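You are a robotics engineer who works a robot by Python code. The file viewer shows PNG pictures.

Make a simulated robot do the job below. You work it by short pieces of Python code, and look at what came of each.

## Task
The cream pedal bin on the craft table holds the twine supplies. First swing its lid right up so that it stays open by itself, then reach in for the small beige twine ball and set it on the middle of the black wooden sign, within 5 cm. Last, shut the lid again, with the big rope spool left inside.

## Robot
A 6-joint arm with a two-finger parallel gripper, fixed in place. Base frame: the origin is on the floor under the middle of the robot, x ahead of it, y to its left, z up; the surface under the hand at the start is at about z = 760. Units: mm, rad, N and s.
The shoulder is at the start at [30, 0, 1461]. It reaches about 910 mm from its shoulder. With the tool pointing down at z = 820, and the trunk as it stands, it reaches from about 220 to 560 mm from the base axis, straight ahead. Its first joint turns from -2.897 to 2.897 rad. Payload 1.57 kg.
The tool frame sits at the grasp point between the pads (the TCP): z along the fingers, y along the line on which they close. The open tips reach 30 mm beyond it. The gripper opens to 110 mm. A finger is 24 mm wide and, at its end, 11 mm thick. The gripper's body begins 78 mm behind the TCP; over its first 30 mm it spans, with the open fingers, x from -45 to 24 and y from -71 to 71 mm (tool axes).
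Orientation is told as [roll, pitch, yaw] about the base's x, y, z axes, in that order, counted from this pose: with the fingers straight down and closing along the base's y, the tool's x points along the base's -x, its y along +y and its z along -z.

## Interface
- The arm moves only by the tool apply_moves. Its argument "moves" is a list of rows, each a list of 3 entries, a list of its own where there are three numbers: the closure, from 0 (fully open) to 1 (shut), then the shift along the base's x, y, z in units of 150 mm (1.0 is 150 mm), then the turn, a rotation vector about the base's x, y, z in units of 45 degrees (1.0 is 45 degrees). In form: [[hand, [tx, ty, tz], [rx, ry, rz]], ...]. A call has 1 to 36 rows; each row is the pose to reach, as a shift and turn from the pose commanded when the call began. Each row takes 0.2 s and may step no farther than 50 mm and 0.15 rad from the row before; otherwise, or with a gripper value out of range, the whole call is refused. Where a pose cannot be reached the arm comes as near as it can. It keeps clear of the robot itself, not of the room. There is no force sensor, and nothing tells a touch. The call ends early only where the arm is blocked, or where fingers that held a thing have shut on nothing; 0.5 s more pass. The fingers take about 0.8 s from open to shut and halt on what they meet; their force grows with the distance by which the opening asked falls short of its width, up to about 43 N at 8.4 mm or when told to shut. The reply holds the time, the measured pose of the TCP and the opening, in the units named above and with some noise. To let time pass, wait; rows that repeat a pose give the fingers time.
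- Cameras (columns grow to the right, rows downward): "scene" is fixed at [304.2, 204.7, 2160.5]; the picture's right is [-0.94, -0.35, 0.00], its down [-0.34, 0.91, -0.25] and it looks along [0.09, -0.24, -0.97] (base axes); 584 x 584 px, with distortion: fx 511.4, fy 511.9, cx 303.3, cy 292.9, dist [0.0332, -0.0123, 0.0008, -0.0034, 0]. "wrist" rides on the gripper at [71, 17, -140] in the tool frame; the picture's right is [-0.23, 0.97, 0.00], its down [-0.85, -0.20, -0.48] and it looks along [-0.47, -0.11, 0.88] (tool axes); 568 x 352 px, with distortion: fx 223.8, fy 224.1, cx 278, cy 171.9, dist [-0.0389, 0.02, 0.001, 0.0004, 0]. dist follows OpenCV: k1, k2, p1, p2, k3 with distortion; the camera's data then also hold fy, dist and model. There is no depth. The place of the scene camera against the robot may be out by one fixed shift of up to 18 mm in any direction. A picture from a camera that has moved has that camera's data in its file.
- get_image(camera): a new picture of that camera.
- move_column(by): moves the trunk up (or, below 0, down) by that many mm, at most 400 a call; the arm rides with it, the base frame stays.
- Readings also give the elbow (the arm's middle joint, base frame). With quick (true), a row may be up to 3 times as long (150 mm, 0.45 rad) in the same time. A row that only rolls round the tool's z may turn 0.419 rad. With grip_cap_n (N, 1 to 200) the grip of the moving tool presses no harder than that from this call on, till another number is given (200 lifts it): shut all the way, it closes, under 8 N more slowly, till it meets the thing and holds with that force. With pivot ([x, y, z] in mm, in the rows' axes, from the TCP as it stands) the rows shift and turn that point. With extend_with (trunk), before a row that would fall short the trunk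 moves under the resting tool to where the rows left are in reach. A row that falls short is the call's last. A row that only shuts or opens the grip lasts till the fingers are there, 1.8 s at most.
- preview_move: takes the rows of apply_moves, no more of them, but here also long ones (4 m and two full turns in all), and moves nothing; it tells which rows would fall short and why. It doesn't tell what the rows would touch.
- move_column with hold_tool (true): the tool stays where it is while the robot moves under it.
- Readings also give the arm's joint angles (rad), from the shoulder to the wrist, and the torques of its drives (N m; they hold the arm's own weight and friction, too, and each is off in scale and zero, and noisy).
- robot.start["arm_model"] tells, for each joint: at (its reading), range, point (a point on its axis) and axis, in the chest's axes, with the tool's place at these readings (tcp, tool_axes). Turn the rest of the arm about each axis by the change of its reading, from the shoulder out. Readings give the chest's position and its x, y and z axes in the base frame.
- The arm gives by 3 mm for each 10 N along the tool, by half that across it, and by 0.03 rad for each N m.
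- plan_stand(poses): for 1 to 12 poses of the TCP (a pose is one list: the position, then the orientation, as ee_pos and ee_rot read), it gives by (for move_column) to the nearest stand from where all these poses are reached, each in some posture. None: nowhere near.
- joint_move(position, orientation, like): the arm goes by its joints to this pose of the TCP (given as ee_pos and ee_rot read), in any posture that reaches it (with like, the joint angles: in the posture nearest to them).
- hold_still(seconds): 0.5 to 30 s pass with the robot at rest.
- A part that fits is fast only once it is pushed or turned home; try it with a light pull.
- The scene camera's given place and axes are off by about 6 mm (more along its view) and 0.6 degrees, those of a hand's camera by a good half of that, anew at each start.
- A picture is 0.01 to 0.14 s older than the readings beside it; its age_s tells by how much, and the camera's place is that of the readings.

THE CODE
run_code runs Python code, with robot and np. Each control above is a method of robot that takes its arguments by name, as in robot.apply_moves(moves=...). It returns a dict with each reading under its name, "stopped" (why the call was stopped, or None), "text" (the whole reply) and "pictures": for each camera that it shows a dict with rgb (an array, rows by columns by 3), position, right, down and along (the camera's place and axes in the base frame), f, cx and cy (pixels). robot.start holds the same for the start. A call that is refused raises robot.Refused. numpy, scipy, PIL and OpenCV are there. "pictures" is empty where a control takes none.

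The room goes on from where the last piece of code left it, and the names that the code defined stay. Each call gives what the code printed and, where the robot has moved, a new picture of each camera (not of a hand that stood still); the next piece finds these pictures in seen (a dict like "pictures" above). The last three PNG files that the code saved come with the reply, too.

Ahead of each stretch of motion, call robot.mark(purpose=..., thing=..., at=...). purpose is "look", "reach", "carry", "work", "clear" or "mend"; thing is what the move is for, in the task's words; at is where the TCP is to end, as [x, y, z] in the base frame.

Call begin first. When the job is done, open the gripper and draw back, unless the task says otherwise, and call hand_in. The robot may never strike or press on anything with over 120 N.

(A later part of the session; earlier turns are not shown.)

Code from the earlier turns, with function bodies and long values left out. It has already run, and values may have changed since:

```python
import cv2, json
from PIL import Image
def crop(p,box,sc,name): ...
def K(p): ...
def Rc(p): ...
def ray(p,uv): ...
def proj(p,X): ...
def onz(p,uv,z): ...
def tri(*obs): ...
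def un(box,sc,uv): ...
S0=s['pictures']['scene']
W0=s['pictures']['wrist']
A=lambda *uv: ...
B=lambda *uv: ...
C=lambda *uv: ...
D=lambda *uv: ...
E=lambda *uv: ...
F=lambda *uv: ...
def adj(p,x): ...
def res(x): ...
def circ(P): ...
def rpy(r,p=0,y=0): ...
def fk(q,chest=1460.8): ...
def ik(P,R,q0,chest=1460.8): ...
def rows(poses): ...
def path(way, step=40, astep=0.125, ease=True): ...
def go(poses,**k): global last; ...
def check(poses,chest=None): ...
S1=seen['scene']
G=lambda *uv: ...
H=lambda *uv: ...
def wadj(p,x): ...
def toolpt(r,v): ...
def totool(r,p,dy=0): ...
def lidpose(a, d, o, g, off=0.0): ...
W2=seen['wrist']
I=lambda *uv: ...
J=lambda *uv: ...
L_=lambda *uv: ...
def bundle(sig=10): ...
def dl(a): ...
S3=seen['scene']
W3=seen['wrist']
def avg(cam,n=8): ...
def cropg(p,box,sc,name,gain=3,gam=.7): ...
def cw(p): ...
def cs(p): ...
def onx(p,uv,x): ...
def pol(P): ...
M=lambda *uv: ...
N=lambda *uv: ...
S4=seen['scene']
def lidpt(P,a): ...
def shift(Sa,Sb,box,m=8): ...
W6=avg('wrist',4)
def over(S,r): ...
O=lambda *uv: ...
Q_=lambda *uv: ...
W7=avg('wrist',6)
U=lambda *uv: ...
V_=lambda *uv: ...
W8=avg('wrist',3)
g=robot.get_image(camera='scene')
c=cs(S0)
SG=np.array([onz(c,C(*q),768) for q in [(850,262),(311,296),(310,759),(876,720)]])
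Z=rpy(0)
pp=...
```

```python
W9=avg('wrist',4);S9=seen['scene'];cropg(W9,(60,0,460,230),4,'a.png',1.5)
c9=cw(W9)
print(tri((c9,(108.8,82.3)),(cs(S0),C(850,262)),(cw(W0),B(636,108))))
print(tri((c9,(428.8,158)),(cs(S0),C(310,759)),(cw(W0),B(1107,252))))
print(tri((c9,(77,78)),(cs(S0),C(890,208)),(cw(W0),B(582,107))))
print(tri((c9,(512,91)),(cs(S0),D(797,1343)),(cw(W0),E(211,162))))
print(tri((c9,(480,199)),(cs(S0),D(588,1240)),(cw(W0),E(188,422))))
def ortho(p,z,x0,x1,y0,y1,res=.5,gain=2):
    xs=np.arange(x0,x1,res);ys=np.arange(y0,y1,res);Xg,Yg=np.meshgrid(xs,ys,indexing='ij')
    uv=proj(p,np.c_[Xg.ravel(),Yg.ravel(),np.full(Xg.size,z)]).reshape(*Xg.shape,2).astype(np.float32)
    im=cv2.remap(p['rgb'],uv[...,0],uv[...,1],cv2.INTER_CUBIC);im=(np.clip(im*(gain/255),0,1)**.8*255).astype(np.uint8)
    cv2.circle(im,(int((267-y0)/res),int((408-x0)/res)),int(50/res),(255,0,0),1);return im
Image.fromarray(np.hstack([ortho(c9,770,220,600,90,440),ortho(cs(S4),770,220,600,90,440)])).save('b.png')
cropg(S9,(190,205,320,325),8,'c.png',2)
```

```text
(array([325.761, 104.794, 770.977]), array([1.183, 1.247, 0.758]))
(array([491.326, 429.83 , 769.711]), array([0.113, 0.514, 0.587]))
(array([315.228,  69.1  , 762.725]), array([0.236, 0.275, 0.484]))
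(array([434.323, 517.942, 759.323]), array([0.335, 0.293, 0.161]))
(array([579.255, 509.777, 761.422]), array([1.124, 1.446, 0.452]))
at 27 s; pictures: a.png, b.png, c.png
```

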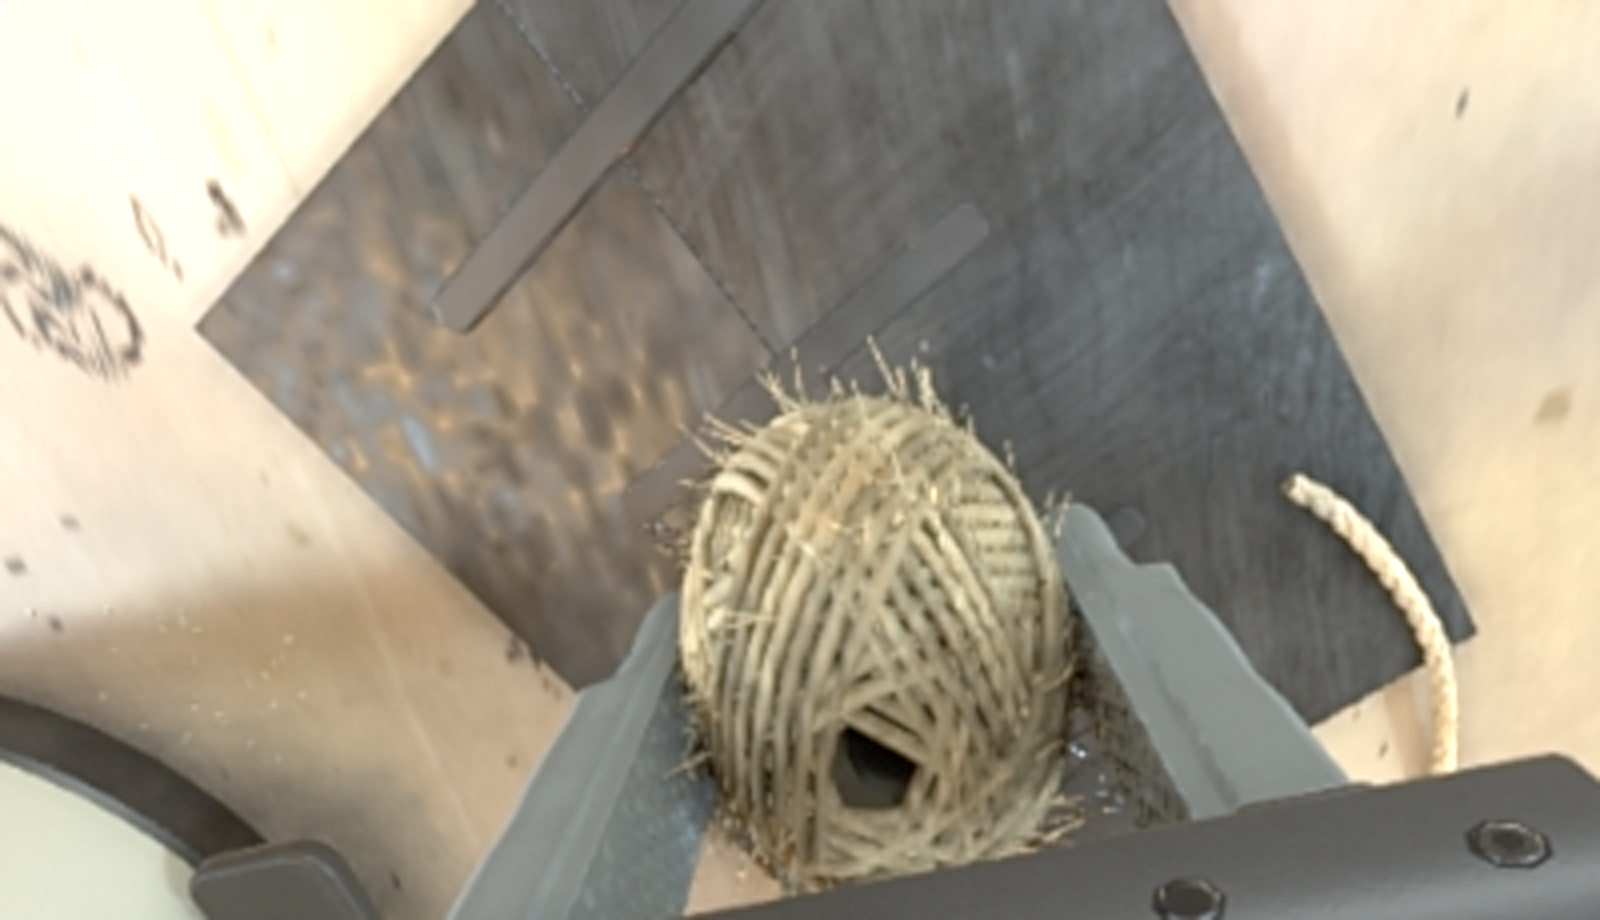

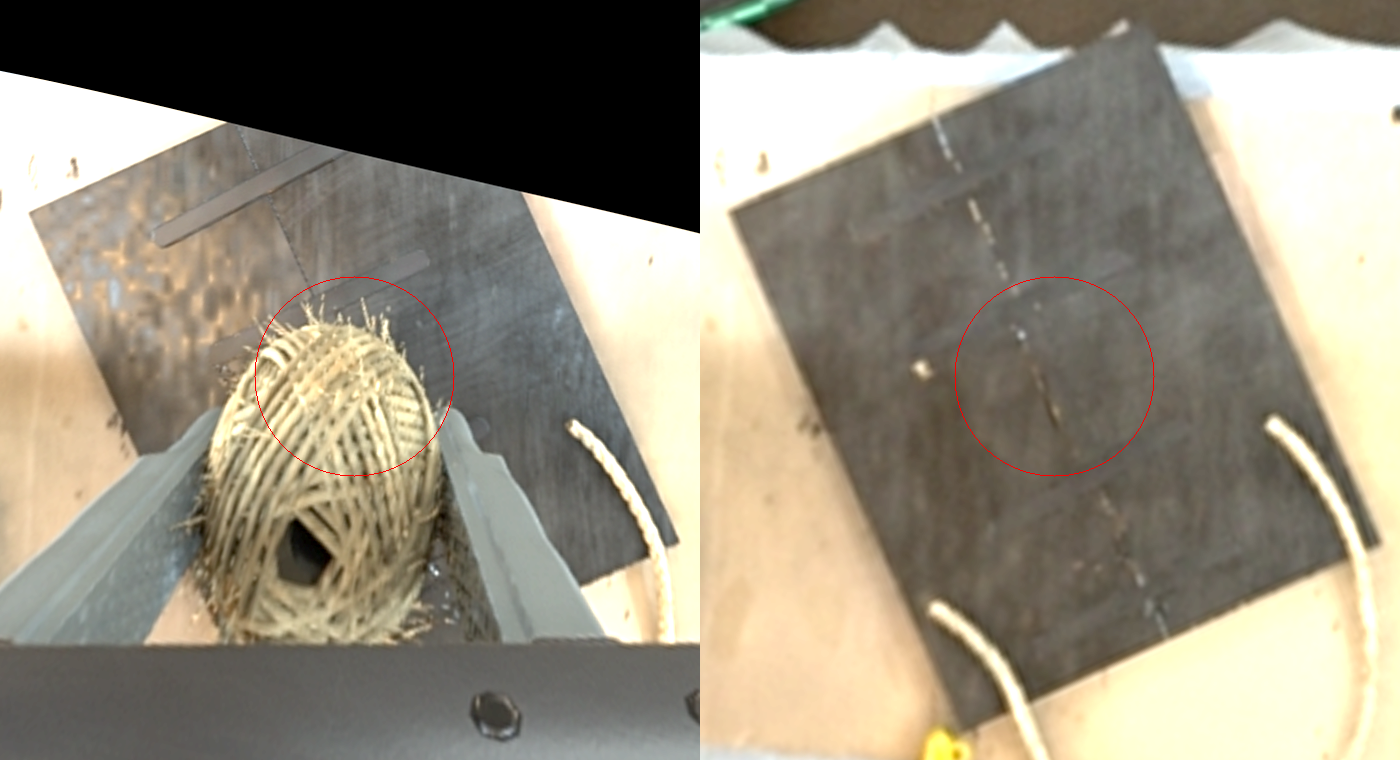

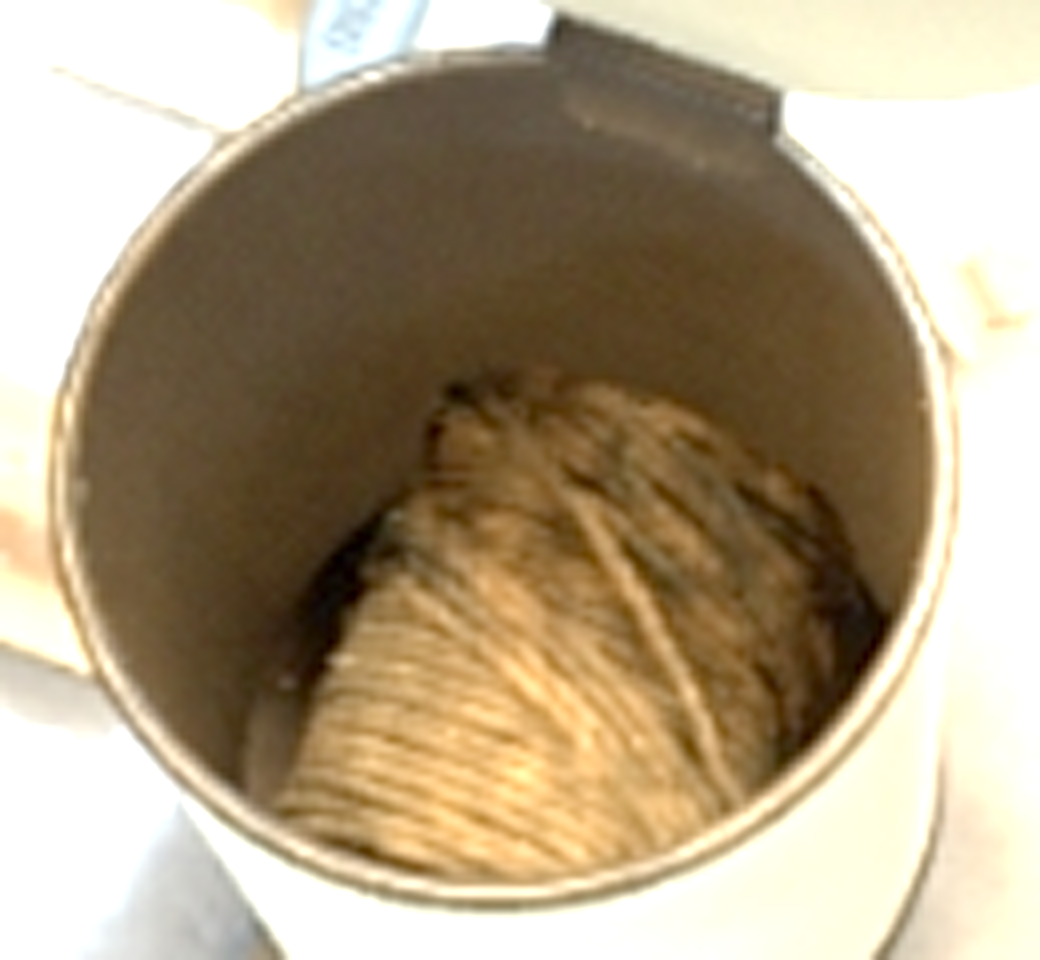

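```python
Y_=lambda *uv:un((160,0),5,uv)
cv=np.array([Q_(*q) for q in[(520,430),(565,490),(610,555),(655,635),(690,710),(735,800)]]);tt=np.linspace(0,5,200);cvv=np.c_[np.interp(tt,range(6),cv[:,0]),np.interp(tt,range(6),cv[:,1])]
for q in[(490,470),(530,380),(580,280),(640,180)]:
    b=min((tri((cw(W8),Y_(*q)),(cs(S9),tuple(u))) for u in cvv),key=lambda t:t[1][0]);print(*b)
print(tri((cw(W7),U(572,765)),(cw(W3),N(458,447)),(cw(W6),O(482,372)),(cs(S3),M(422,655))))
print(shift(W8,W9,(255,150,305,205)))
```

```text
[ 478.134 -105.151  917.456] [0.063 0.063]
[467.537 -96.219 905.345] [0.054 0.054]
[454.875 -84.682 902.395] [0.026 0.026]
[443.966 -72.939 917.314] [0.014 0.014]
(array([519.295, -96.055, 968.501]), array([1.656, 1.097, 2.707, 0.553]))
(array([0.25 , 0.125]), 0.76)
at 27 s; pictures: none, as the robot has not moved
```

```python
robot.mark(purpose="carry",thing="small beige twine ball",at=[410,267,815])
P=np.array([410,267,815.])
pp=[((409,267,860),Z,0),((410,267,838),Z,0),((410,267,823),Z,0),((410,267,817),Z,0),(P,Z,0)]
r10=go(pp)
```

```text
time: 27.9
ee_pos: [410.4, 266.3, 814.1]
ee_rot: [-0.003, 0.001, -0.005]
finger_gap: 61.9
joint angles: [-0.613, 1.81, 0.0, 0.993, -0.101, 0.391, 0.522]
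joint torques: [0.01, -24.57, 0.26, -2.73, -0.04, 0.05, 0.01]
elbow: [297.9, 185.9, 1342.9]
joints allow a turn about the tool's z of: [2.443, -3.491]
trunk travel left (down, up): [-454.0, 136.0]
chest position: [-0.3, 0.4, 1460.2]
chest axes: [[1.0, 0.0, 0.0], [0.0, 1.0, 0.0], [0.0, 0.0, 1.0]]
at 28 s; pictures: scene, wrist
```

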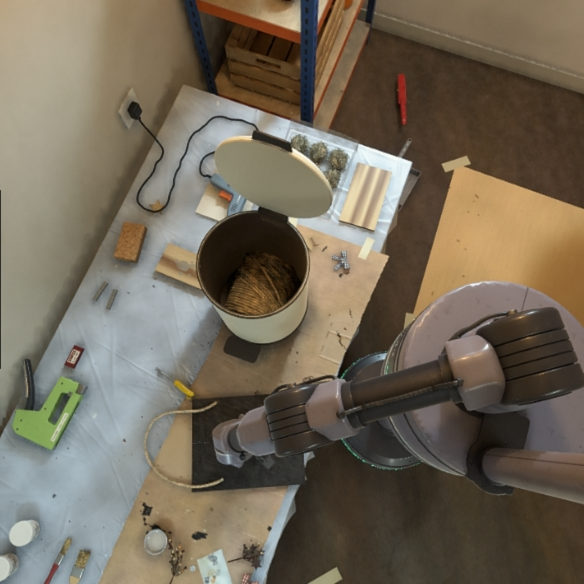

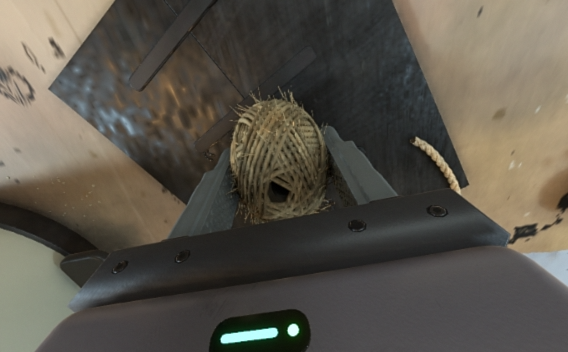

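```python
W10=avg('wrist',4)
print(shift(W9,W10,(255,160,305,205)),shift(W9,W10,(255,105,305,140)),shift(W9,W10,(340,200,450,240)))
cropg(W9,(210,70,350,230),5,'a.png',1.5);cropg(W10,(210,70,350,230),5,'b.png',1.5)
Image.fromarray(np.hstack([np.array(Image.open('a.png')),np.array(Image.open('b.png'))])).save('a.png')
import os;os.remove('b.png')
print(tri((cw(W10),(47.8,89)),(c9,(108.8,82.3)),(cs(S0),C(850,262))),tri((cw(W10),(469,184.5)),(c9,(428.8,158)),(cs(S0),C(310,759))))
```

```text
(array([0., 0.]), 0.99) (array([0., 0.]), 0.97) (array([0., 0.]), 0.99)
(array([325.659, 103.655, 768.511]), array([0.431, 1.216, 0.811])) (array([491.217, 430.473, 769.864]), array([1.366, 0.727, 0.703]))
at 28 s; pictures: a.png
```

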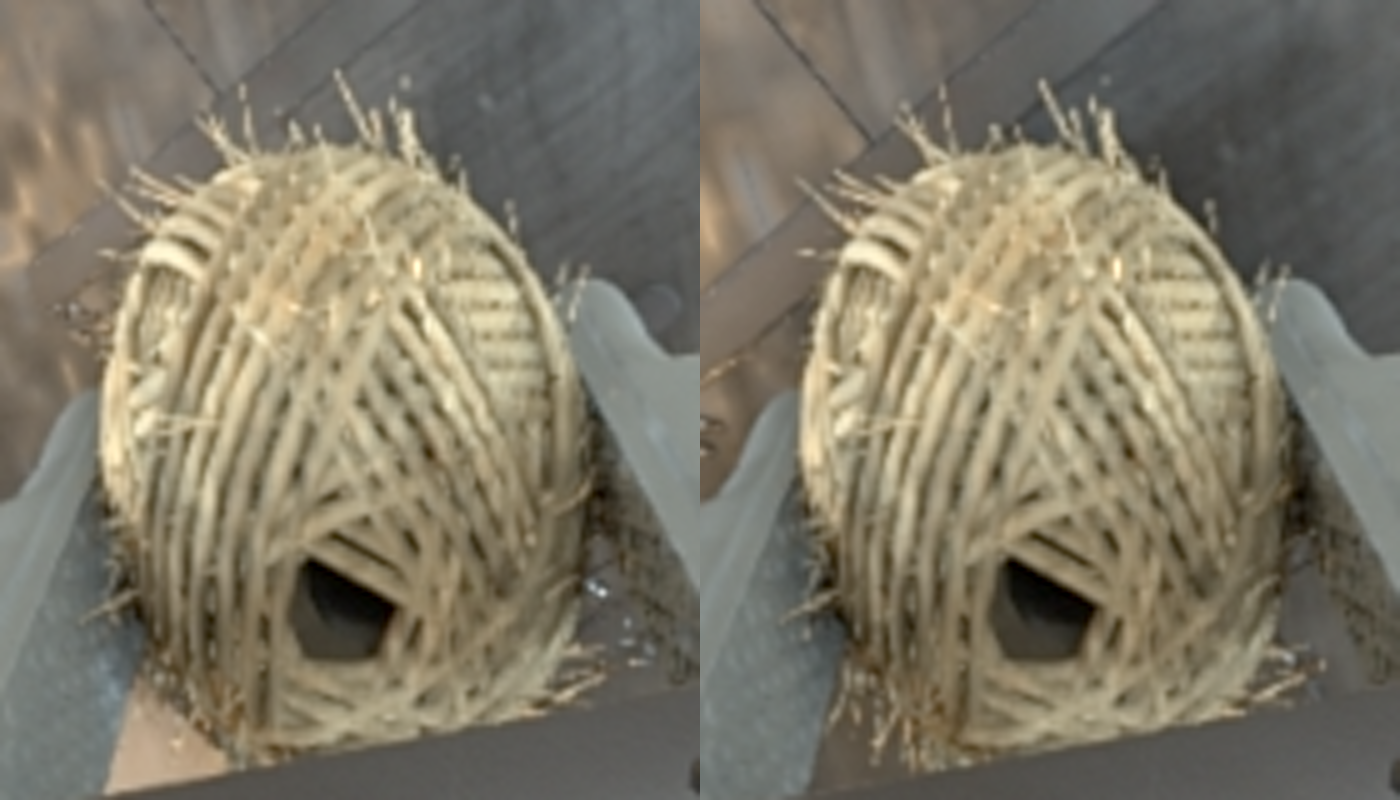

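```python
P=np.array([410,267,809.])
robot.mark(purpose="carry",thing="small beige twine ball",at=[410,267,809])
r11=go([((410,267,811),Z,0),(P,Z,0)])
W11=avg('wrist',4)
print(shift(W9,W11,(255,160,305,205)),shift(W9,W11,(255,105,305,140)))
cropg(W10,(210,70,350,230),5,'a.png',1.5);cropg(W11,(210,70,350,230),5,'b.png',1.5)
Image.fromarray(np.hstack([np.array(Image.open('a.png')),np.array(Image.open('b.png'))])).save('a.png');os.remove('b.png')
```

```text
time: 28.5
ee_pos: [410.2, 268.1, 812.1]
ee_rot: [0.001, -0.001, -0.005]
finger_gap: 62.4
joint angles: [-0.613, 1.822, 0.0, 0.976, -0.099, 0.396, 0.517]
joint torques: [0.57, -20.52, 0.03, -2.55, -0.02, -0.22, -0.09]
elbow: [294.4, 185.4, 1341.0]
joints allow a turn about the tool's z of: [2.443, -3.491]
trunk travel left (down, up): [-454.0, 136.0]
chest position: [-1.0, -0.5, 1460.2]
chest axes: [[1.0, 0.0, 0.0005], [0.0, 1.0, 0.0004], [-0.0005, -0.0004, 1.0]]
(array([-0.375, -0.25 ]), 0.96) (array([-0.25 , -0.125]), 0.84)
at 29 s; pictures: scene, wrist, a.png
```

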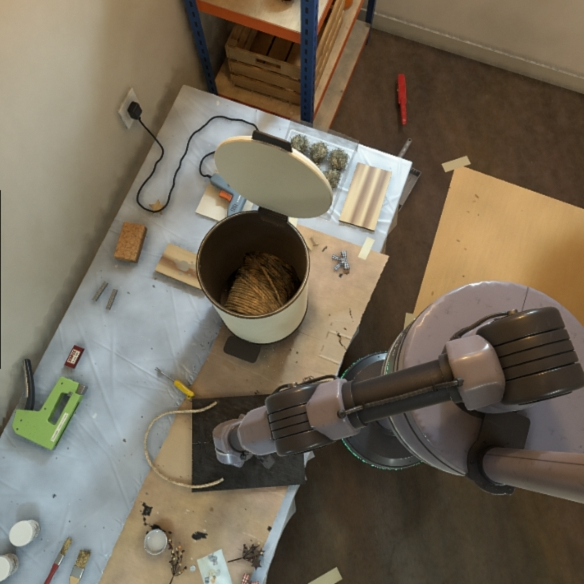

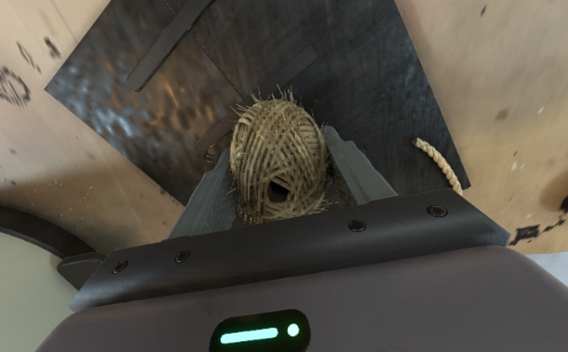

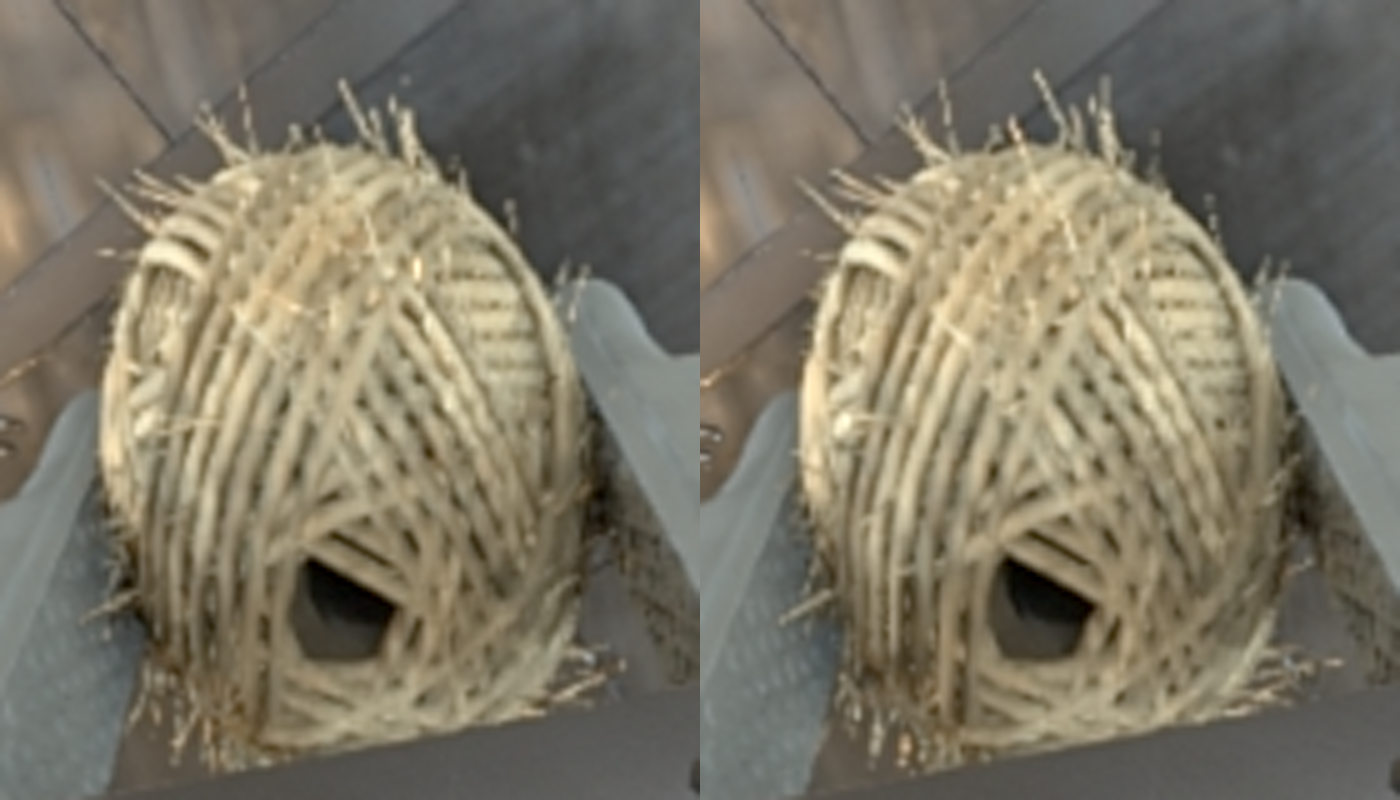

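```python
robot.mark(purpose="clear",thing="small beige twine ball",at=[410,267,815])
r12=go([((410,267,811),Z,68),((410,267,812),Z,77),((410,267,813),Z,88),((410,267,814),Z,100),((410,267,815),Z,108)])
```

```text
time: 29.9
ee_pos: [409.8, 268.5, 815.1]
ee_rot: [0.001, -0.001, -0.003]
finger_gap: 108.3
joint angles: [-0.614, 1.808, 0.0, 0.997, -0.096, 0.387, 0.518]
joint torques: [-0.06, -23.31, 0.05, -3.12, -0.08, 0.08, -0.03]
elbow: [295.6, 186.7, 1345.9]
joints allow a turn about the tool's z of: [2.443, -3.491]
trunk travel left (down, up): [-454.0, 136.0]
chest position: [0.3, 0.7, 1460.1]
chest axes: [[1.0, 0.0, 0.0], [0.0, 1.0, -0.0001], [0.0, 0.0001, 1.0]]
at 30 s; pictures: scene, wrist
```

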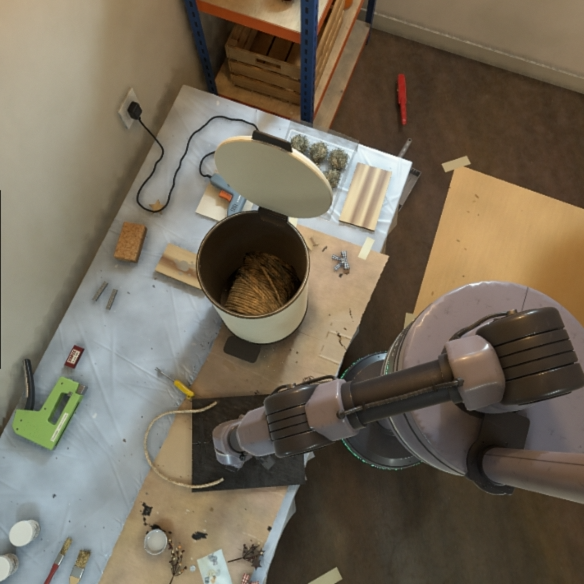

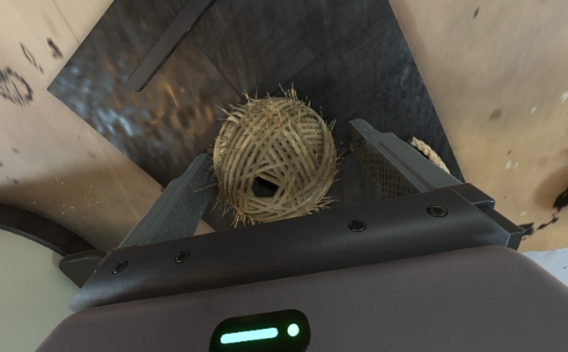

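```python
import time
Wa=seen['wrist'];time.sleep(1);W12=avg('wrist',4)
print(r12['pictures'].keys())
print(shift(Wa,W12,(245,150,305,205)))
cropg(W12,(170,60,400,240),5,'a.png',1.5)
ol=[(214,160),(220,125),(245,103),(280,97),(312,110),(333,140),(335,170),(320,202),(290,218),(255,220),(226,198)]
c=cw(W12);ds=np.array([ray(c,u)[1] for u in ol]);v=np.linalg.lstsq(ds,np.ones(len(ds)),rcond=None)[0];ang=np.arccos(1/np.linalg.norm(v));v/=np.linalg.norm(v)
t=(808-c['position'][2])/v[2];print(c['position']+t*v,2*t*np.sin(ang))
```

```text
dict_keys([])
(array([0., 0.]), 1.0)
[405.407 265.2   808.   ] 83.33381330391992
at 30 s; pictures: a.png
```

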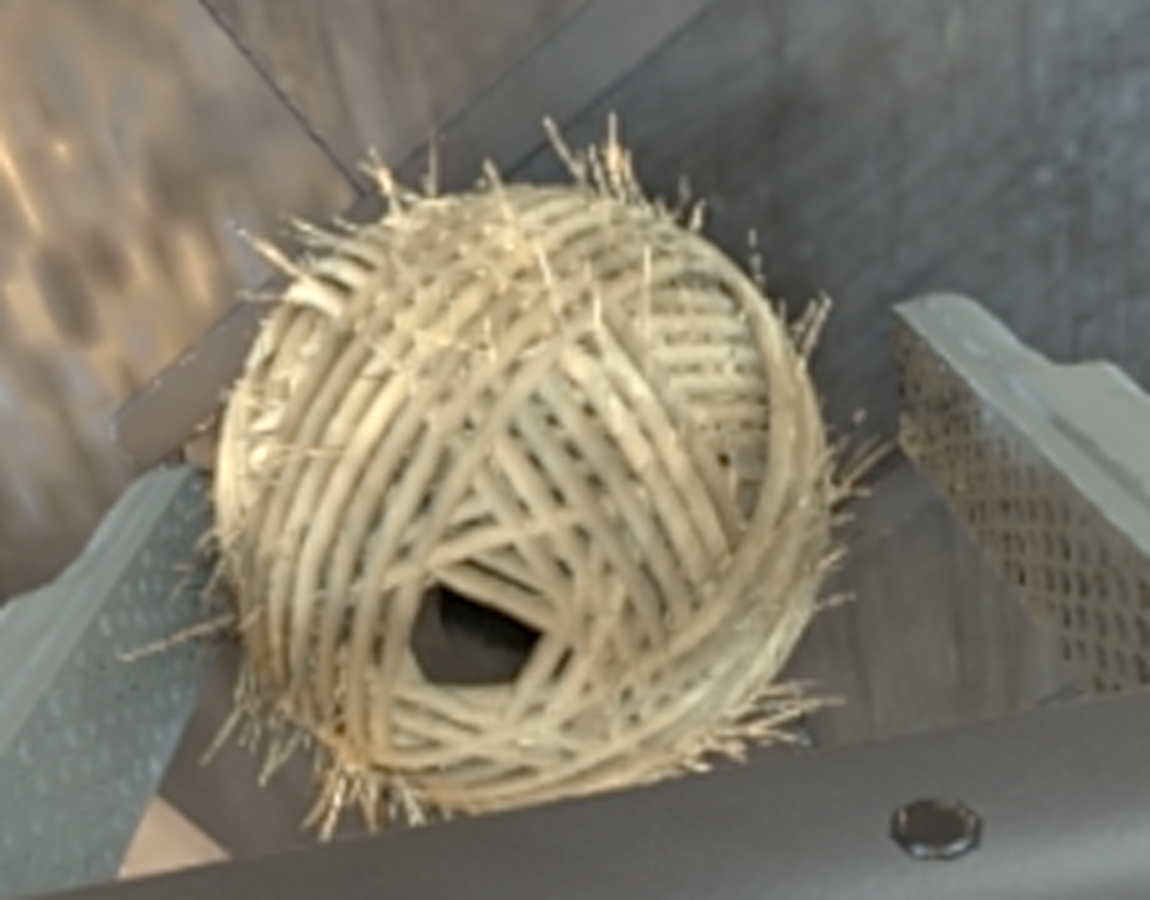

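```python
pg=lidpose(93.9,1,17,32,13)
print(pg[0],pg[1].as_euler('xyz',degrees=True))
pp=path([((410,265,900),Z,108),((424,228,1060),Z,100),((465,70,1290),rpy(1),60),((498,-110,1420),rpy(3),34),((510,-215,1446),rpy(4.5),32),((511,pg[0][1]-3,1432),pg[1],32)],step=44)
pp+=[(pg[0]+[0,-1.7,20],pg[1],32),(pg[0]+[0,-.5,6],pg[1],32),pg]
check(pp)
print(robot.preview_move(moves=rows(pp))['text'])
robot.mark(purpose="reach",thing="tab of the pedal bin's lid",at=[float(v) for v in pg[0]])
r13=go(pp,grip_cap_n=200)
```

```text
[ 511.    -243.958 1390.901] [4.9 0.  0. ]
[410. 267. 841.] [0. 0. 0.] 108 [-0.61  1.71  0.    1.13 -0.09  0.35  0.52] 0.0 elb [ 304.  192. 1376.] wr [ 410.  267. 1084.]
[410. 266. 885.] [0. 0. 0.] 108 [-0.61  1.57  0.    1.3  -0.08  0.32  0.53] 0.0 elb [ 311.  197. 1423.] wr [ 410.  266. 1128.]
[411. 263. 928.] [0. 0. 0.] 108 [-0.6   1.44  0.    1.44 -0.08  0.3   0.53] 0.0 elb [ 314.  196. 1468.] wr [ 411.  263. 1171.]
[414. 255. 971.] [0. 0. 0.] 106 [-0.59  1.32  0.    1.55 -0.08  0.31  0.51] 0.0 elb [ 315.  189. 1510.] wr [ 414.  255. 1214.]
[ 418.  244. 1013.] [0. 0. 0.] 104 [-0.56  1.2   0.    1.65 -0.08  0.33  0.48] 0.0 elb [ 313.  177. 1549.] wr [ 418.  244. 1256.]
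[ 423.  230. 1054.] [0. 0. 0.] 100 [-0.53  1.09  0.    1.73 -0.09  0.37  0.44] 0.0 elb [ 307.  162. 1586.] wr [ 423.  230. 1297.]
[ 428.  214. 1094.] [0. 0. 0.] 97 [-0.49  0.98  0.    1.8  -0.11  0.42  0.39] 0.0 elb [ 299.  145. 1620.] wr [ 428.  214. 1337.]
[ 434.  194. 1132.] [0. 0. 0.] 91 [-0.45  0.88  0.    1.85 -0.12  0.48  0.32] 0.0 elb [ 289.  124. 1651.] wr [ 434.  194. 1375.]
[ 440.  171. 1169.] [0. 0. 0.] 85 [-0.39  0.78  0.    1.89 -0.13  0.54  0.25] 0.0 elb [ 278.  103. 1677.] wr [ 440.  170. 1412.]
[ 447.  146. 1203.] [0. 0. 0.] 78 [-0.33  0.7   0.    1.91 -0.14  0.62  0.16] 0.0 elb [ 264.   81. 1700.] wr [ 447.  144. 1446.]
[ 454.  119. 1237.] [1. 0. 0.] 71 [-0.27  0.62  0.    1.92 -0.16  0.7   0.07] 0.0 elb [ 250.   60. 1719.] wr [ 454.  116. 1480.]
[ 460.   90. 1269.] [1. 0. 0.] 64 [-0.2   0.55  0.    1.91 -0.18  0.79 -0.03] 0.0 elb [ 236.   41. 1734.] wr [ 460.   87. 1512.]
[ 467.   60. 1300.] [1. 0. 0.] 58 [-0.13  0.49  0.    1.88 -0.21  0.89 -0.13] 0.0 elb [ 223.   25. 1745.] wr [ 467.   56. 1543.]
[ 474.   29. 1329.] [1. 0. 0.] 52 [-0.05  0.45  0.    1.84 -0.23  0.99 -0.23] 0.0 elb [ 212.    9. 1753.] wr [ 474.   23. 1572.]
[ 480.   -4. 1357.] [2. 0. 0.] 46 [ 0.02  0.42  0.    1.78 -0.26  1.1  -0.34] 0.0 elb [ 204.   -4. 1758.] wr [ 480.  -11. 1600.]
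[ 487.  -39. 1383.] [2. 0. 0.] 40 [ 0.1   0.41  0.    1.71 -0.29  1.2  -0.46] 0.0 elb [ 199.  -18. 1760.] wr [ 487.  -48. 1625.]
[ 493.  -76. 1405.] [3. 0. 0.] 36 [ 0.18  0.42  0.    1.63 -0.32  1.3  -0.57] 0.0 elb [ 199.  -32. 1759.] wr [ 493.  -86. 1647.]
[ 499. -115. 1422.] [3. 0. 0.] 34 [ 0.27  0.44  0.    1.53 -0.34  1.4  -0.69] 0.0 elb [ 204.  -47. 1755.] wr [ 499. -128. 1664.]
[ 504. -156. 1436.] [4. 0. 0.] 33 [ 0.35  0.49  0.    1.41 -0.37  1.5  -0.8 ] 0.0 elb [ 211.  -66. 1746.] wr [ 504. -171. 1678.]
[ 509. -198. 1445.] [4. 0. 0.] 32 [ 0.42  0.55  0.    1.28 -0.41  1.6  -0.92] 0.0 elb [ 221.  -86. 1734.] wr [ 509. -216. 1687.]
[ 511. -232. 1441.] [5. 0. 0.] 32 [ 0.48  0.61  0.    1.2  -0.42  1.65 -0.99] 0.0 elb [ 230. -105. 1721.] wr [ 511. -252. 1683.]
[ 511. -247. 1432.] [5. 0. 0.] 32 [ 0.51  0.64  0.    1.17 -0.42  1.64 -1.02] 0.0 elb [ 234. -114. 1714.] wr [ 511. -268. 1674.]
[ 511. -246. 1411.] [5. 0. 0.] 32 [ 0.51  0.65  0.    1.22 -0.38  1.57 -0.99] 0.0 elb [ 237. -115. 1712.] wr [ 511. -266. 1653.]
[ 511. -244. 1397.] [5. 0. 0.] 32 [ 0.5   0.66  0.    1.25 -0.36  1.52 -0.97] 0.0 elb [ 239. -115. 1710.] wr [ 511. -265. 1639.]
[ 511. -244. 1391.] [5. 0. 0.] 32 [ 0.5   0.66  0.    1.27 -0.36  1.49 -0.96] 0.0 elb [ 240. -115. 1709.] wr [ 511. -265. 1633.]
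every row is in reach
time: 35.4
ee_pos: [510.7, -244.2, 1391.0]
ee_rot: [0.081, 0.001, 0.004]
finger_gap: 33.4
joint angles: [0.503, 0.66, 0.0, 1.267, -0.36, 1.492, -0.962]
joint torques: [0.32, -23.24, 0.18, -5.45, 0.06, 0.02, -0.01]
elbow: [242.9, -114.8, 1711.0]
joints allow a turn about the tool's z of: [3.84, -1.92]
trunk travel left (down, up): [-454.0, 136.0]
chest position: [0.4, 0.5, 1460.1]
chest axes: [[1.0, 0.0, -0.0001], [0.0, 1.0, 0.0001], [0.0001, -0.0001, 1.0]]
at 35 s; pictures: scene, wrist
```

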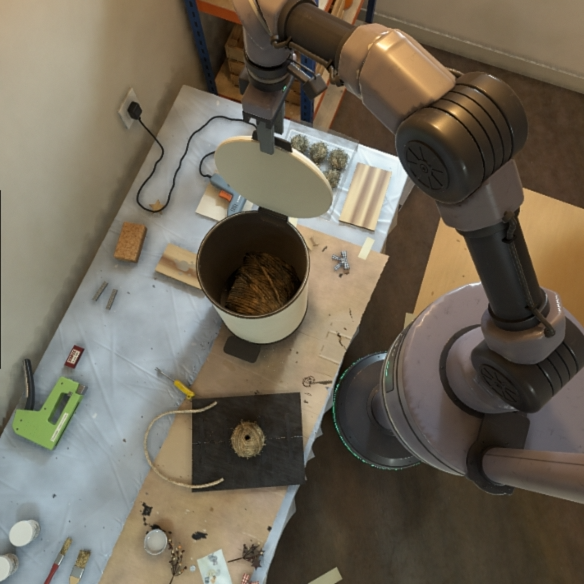

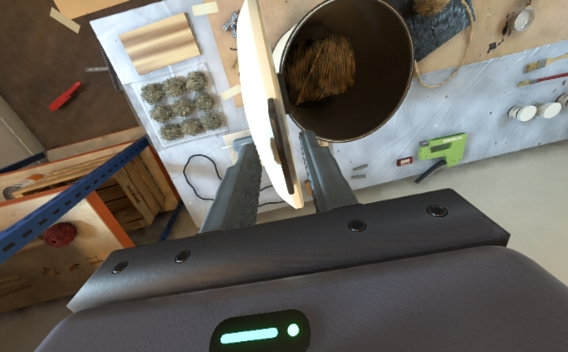

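```python
pp=[lidpose(89.5,2,17.5,32),lidpose(87,3,18,32)]+[lidpose(a,dl(a),18,32) for a in (84,80,75.5,70.5,65,59.5,54,48.5,43,37.5,32,26.5,21,16)]+[lidpose(11.5,dl(11.5),17,32),lidpose(7.5,dl(7.5),16,32),lidpose(4.3,dl(4),15,32),lidpose(2,15,15,32),lidpose(0.4,15,15,32),lidpose(0,15,14,32,4),lidpose(0,15,13,32,9)]
print(robot.preview_move(moves=rows(pp))['text'])
robot.mark(purpose="work",thing="lid of the pedal bin",at=[float(v) for v in pp[-1][0]])
r14=go(pp)
```

```text
every row is in reach
time: 40.4
ee_pos: [511.3, 64.8, 1123.0]
ee_rot: [-1.306, 0.002, -0.001]
finger_gap: 33.4
joint angles: [-0.557, 1.602, 0.0, 0.871, -1.67, 2.073, 0.311]
joint torques: [0.08, -26.66, 0.25, -3.5, -0.93, 0.2, -0.06]
elbow: [322.2, 182.6, 1413.4]
joints allow a turn about the tool's z of: [2.618, -3.316]
trunk travel left (down, up): [-454.0, 136.0]
chest position: [0.5, 0.7, 1460.1]
chest axes: [[1.0, 0.0, -0.0001], [0.0, 1.0, 0.0], [0.0001, 0.0, 1.0]]
at 40 s; pictures: scene, wrist
```

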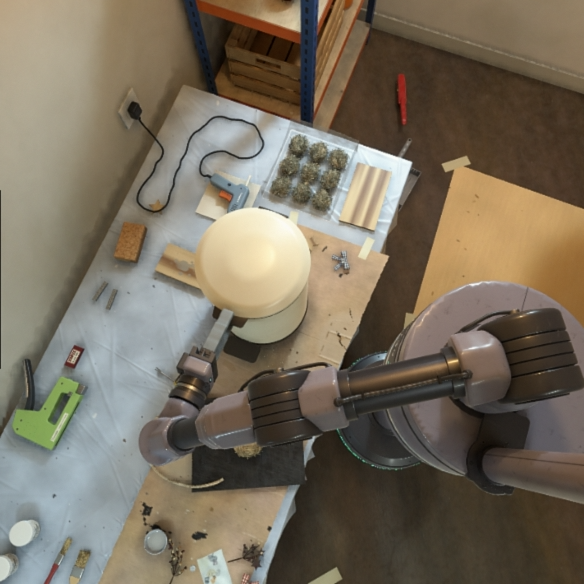

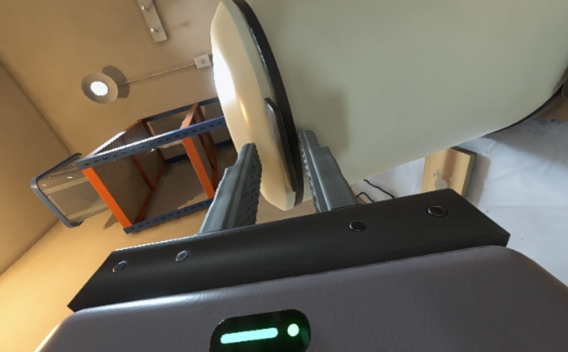

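```python
W14=seen['wrist']
crop(W2,(195,0,345,215),4,'a.png');crop(W14,(195,0,345,215),4,'b.png')
Image.fromarray(np.hstack([np.array(Image.open('a.png')),np.array(Image.open('b.png'))])).save('a.png');os.remove('b.png')
pp=path([((511,100,1133),rpy(-73),36),((505,130,1190),rpy(-62),85),((492,130,1320),rpy(-40),110)],step=36)
print(robot.preview_move(moves=rows(pp))['text'])
robot.mark(purpose="clear",thing="lid of the pedal bin",at=[492,130,1320])
r15=go(pp)
```

```text
every row is in reach
time: 42.5
ee_pos: [489.0, 129.2, 1318.9]
ee_rot: [-0.7, 0.001, 0.003]
finger_gap: 107.5
joint angles: [-0.557, 0.794, 0.0, 1.452, -1.079, 1.616, 0.34]
joint torques: [0.59, -23.28, 0.15, -4.26, -0.76, 0.19, -0.03]
elbow: [259.2, 145.8, 1674.4]
joints allow a turn about the tool's z of: [2.618, -3.316]
trunk travel left (down, up): [-454.0, 136.0]
chest position: [0.5, 1.0, 1460.0]
chest axes: [[1.0, 0.0, -0.0001], [0.0, 1.0, -0.0003], [0.0001, 0.0003, 1.0]]
at 42 s; pictures: scene, wrist, a.png
```

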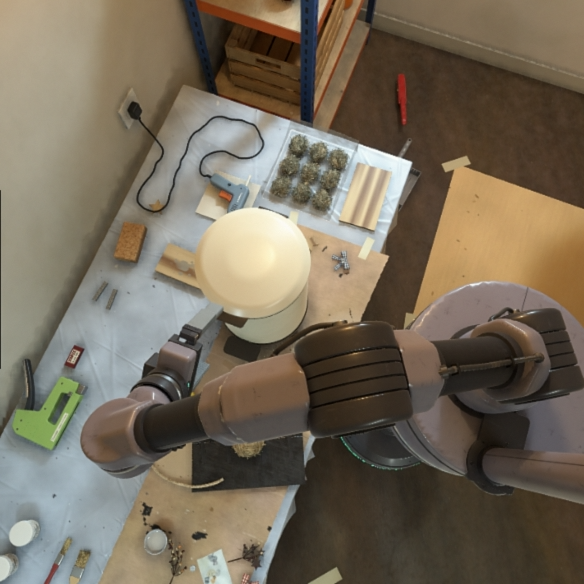

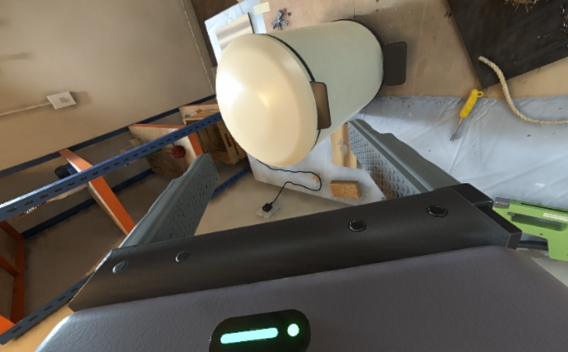

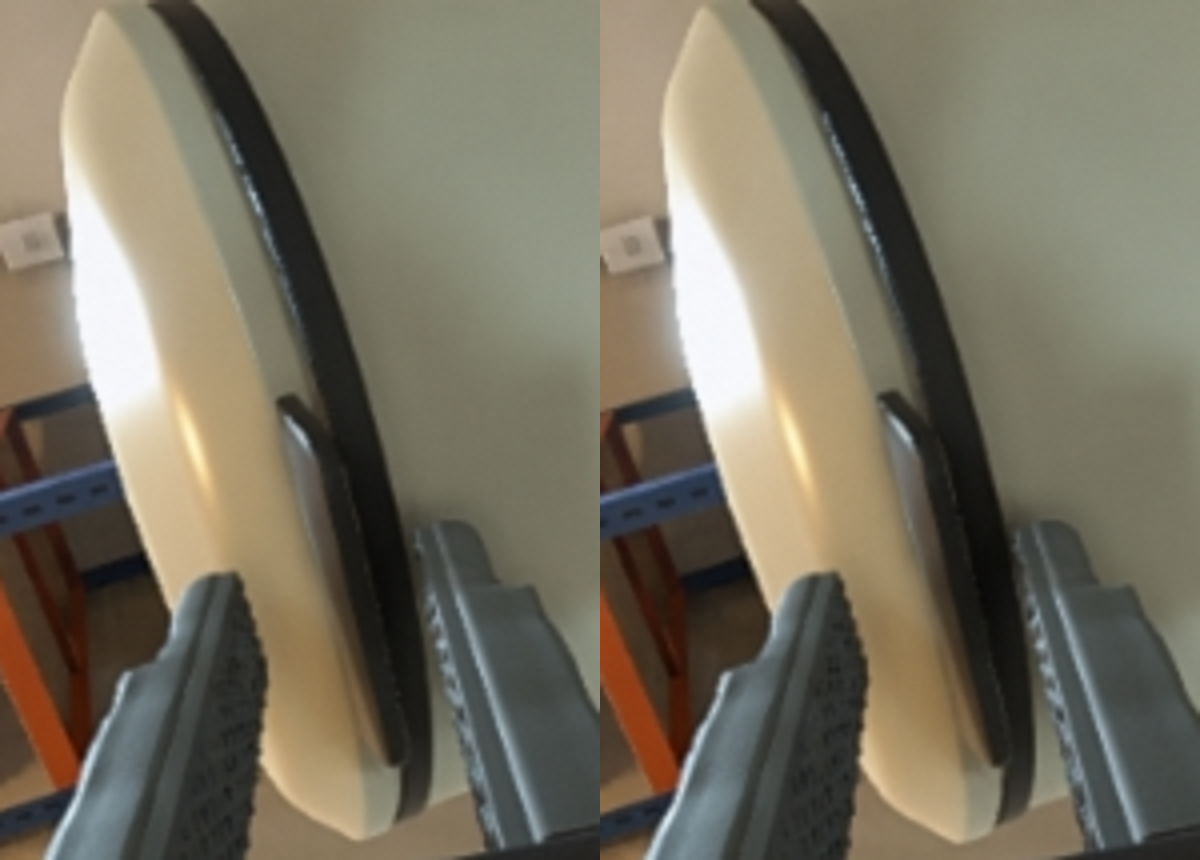

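```python
SF=seen['scene']
print('lid',shift(S1,SF,(225,205,315,300)),'sign',shift(S0,SF,(185,468,310,495)))
print('ball',onz(cs(SF),(247.5,439.5),808),'middle',SG.mean(0))
crop(SF,(180,380,320,500),6,'a.png')
Image.fromarray(np.clip(np.abs(SF['rgb'].astype(int)-S0['rgb'])*3,0,255).astype(np.uint8)).save('b.png')
```

```text
lid (array([0.125, 0.   ]), 1.0) sign (array([0., 0.]), 1.0)
ball [405.116 263.484 808.   ] middle [408.367 267.131 768.   ]
at 42 s; pictures: a.png, b.png
```

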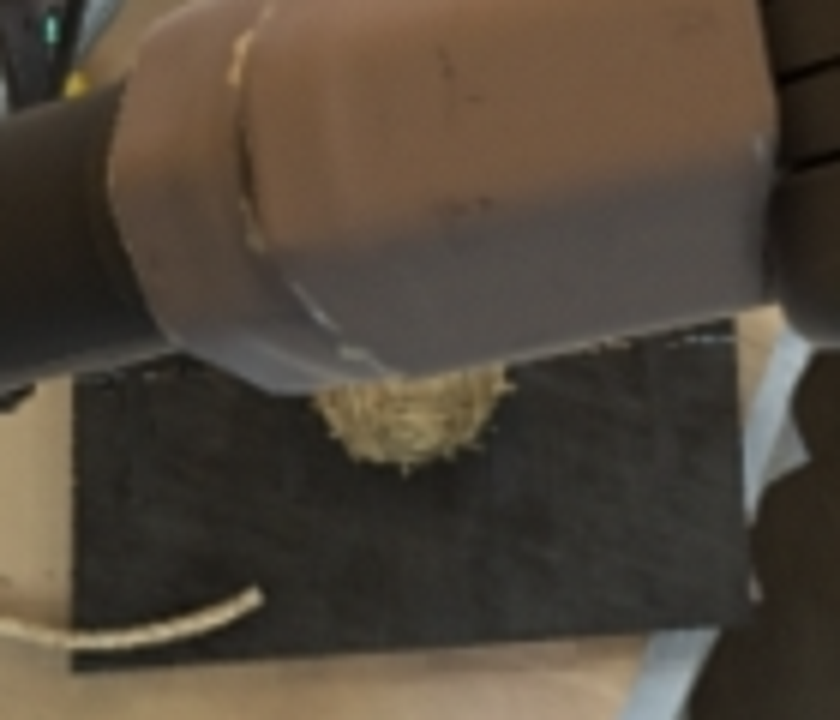

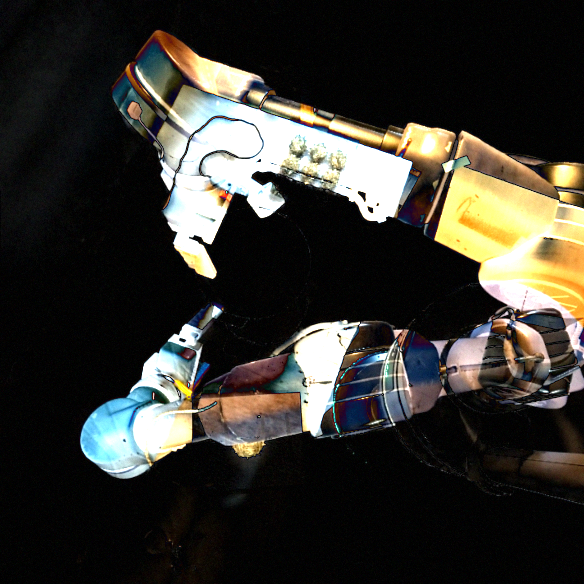

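Request:
hand_in()

```text
Handed in.
```

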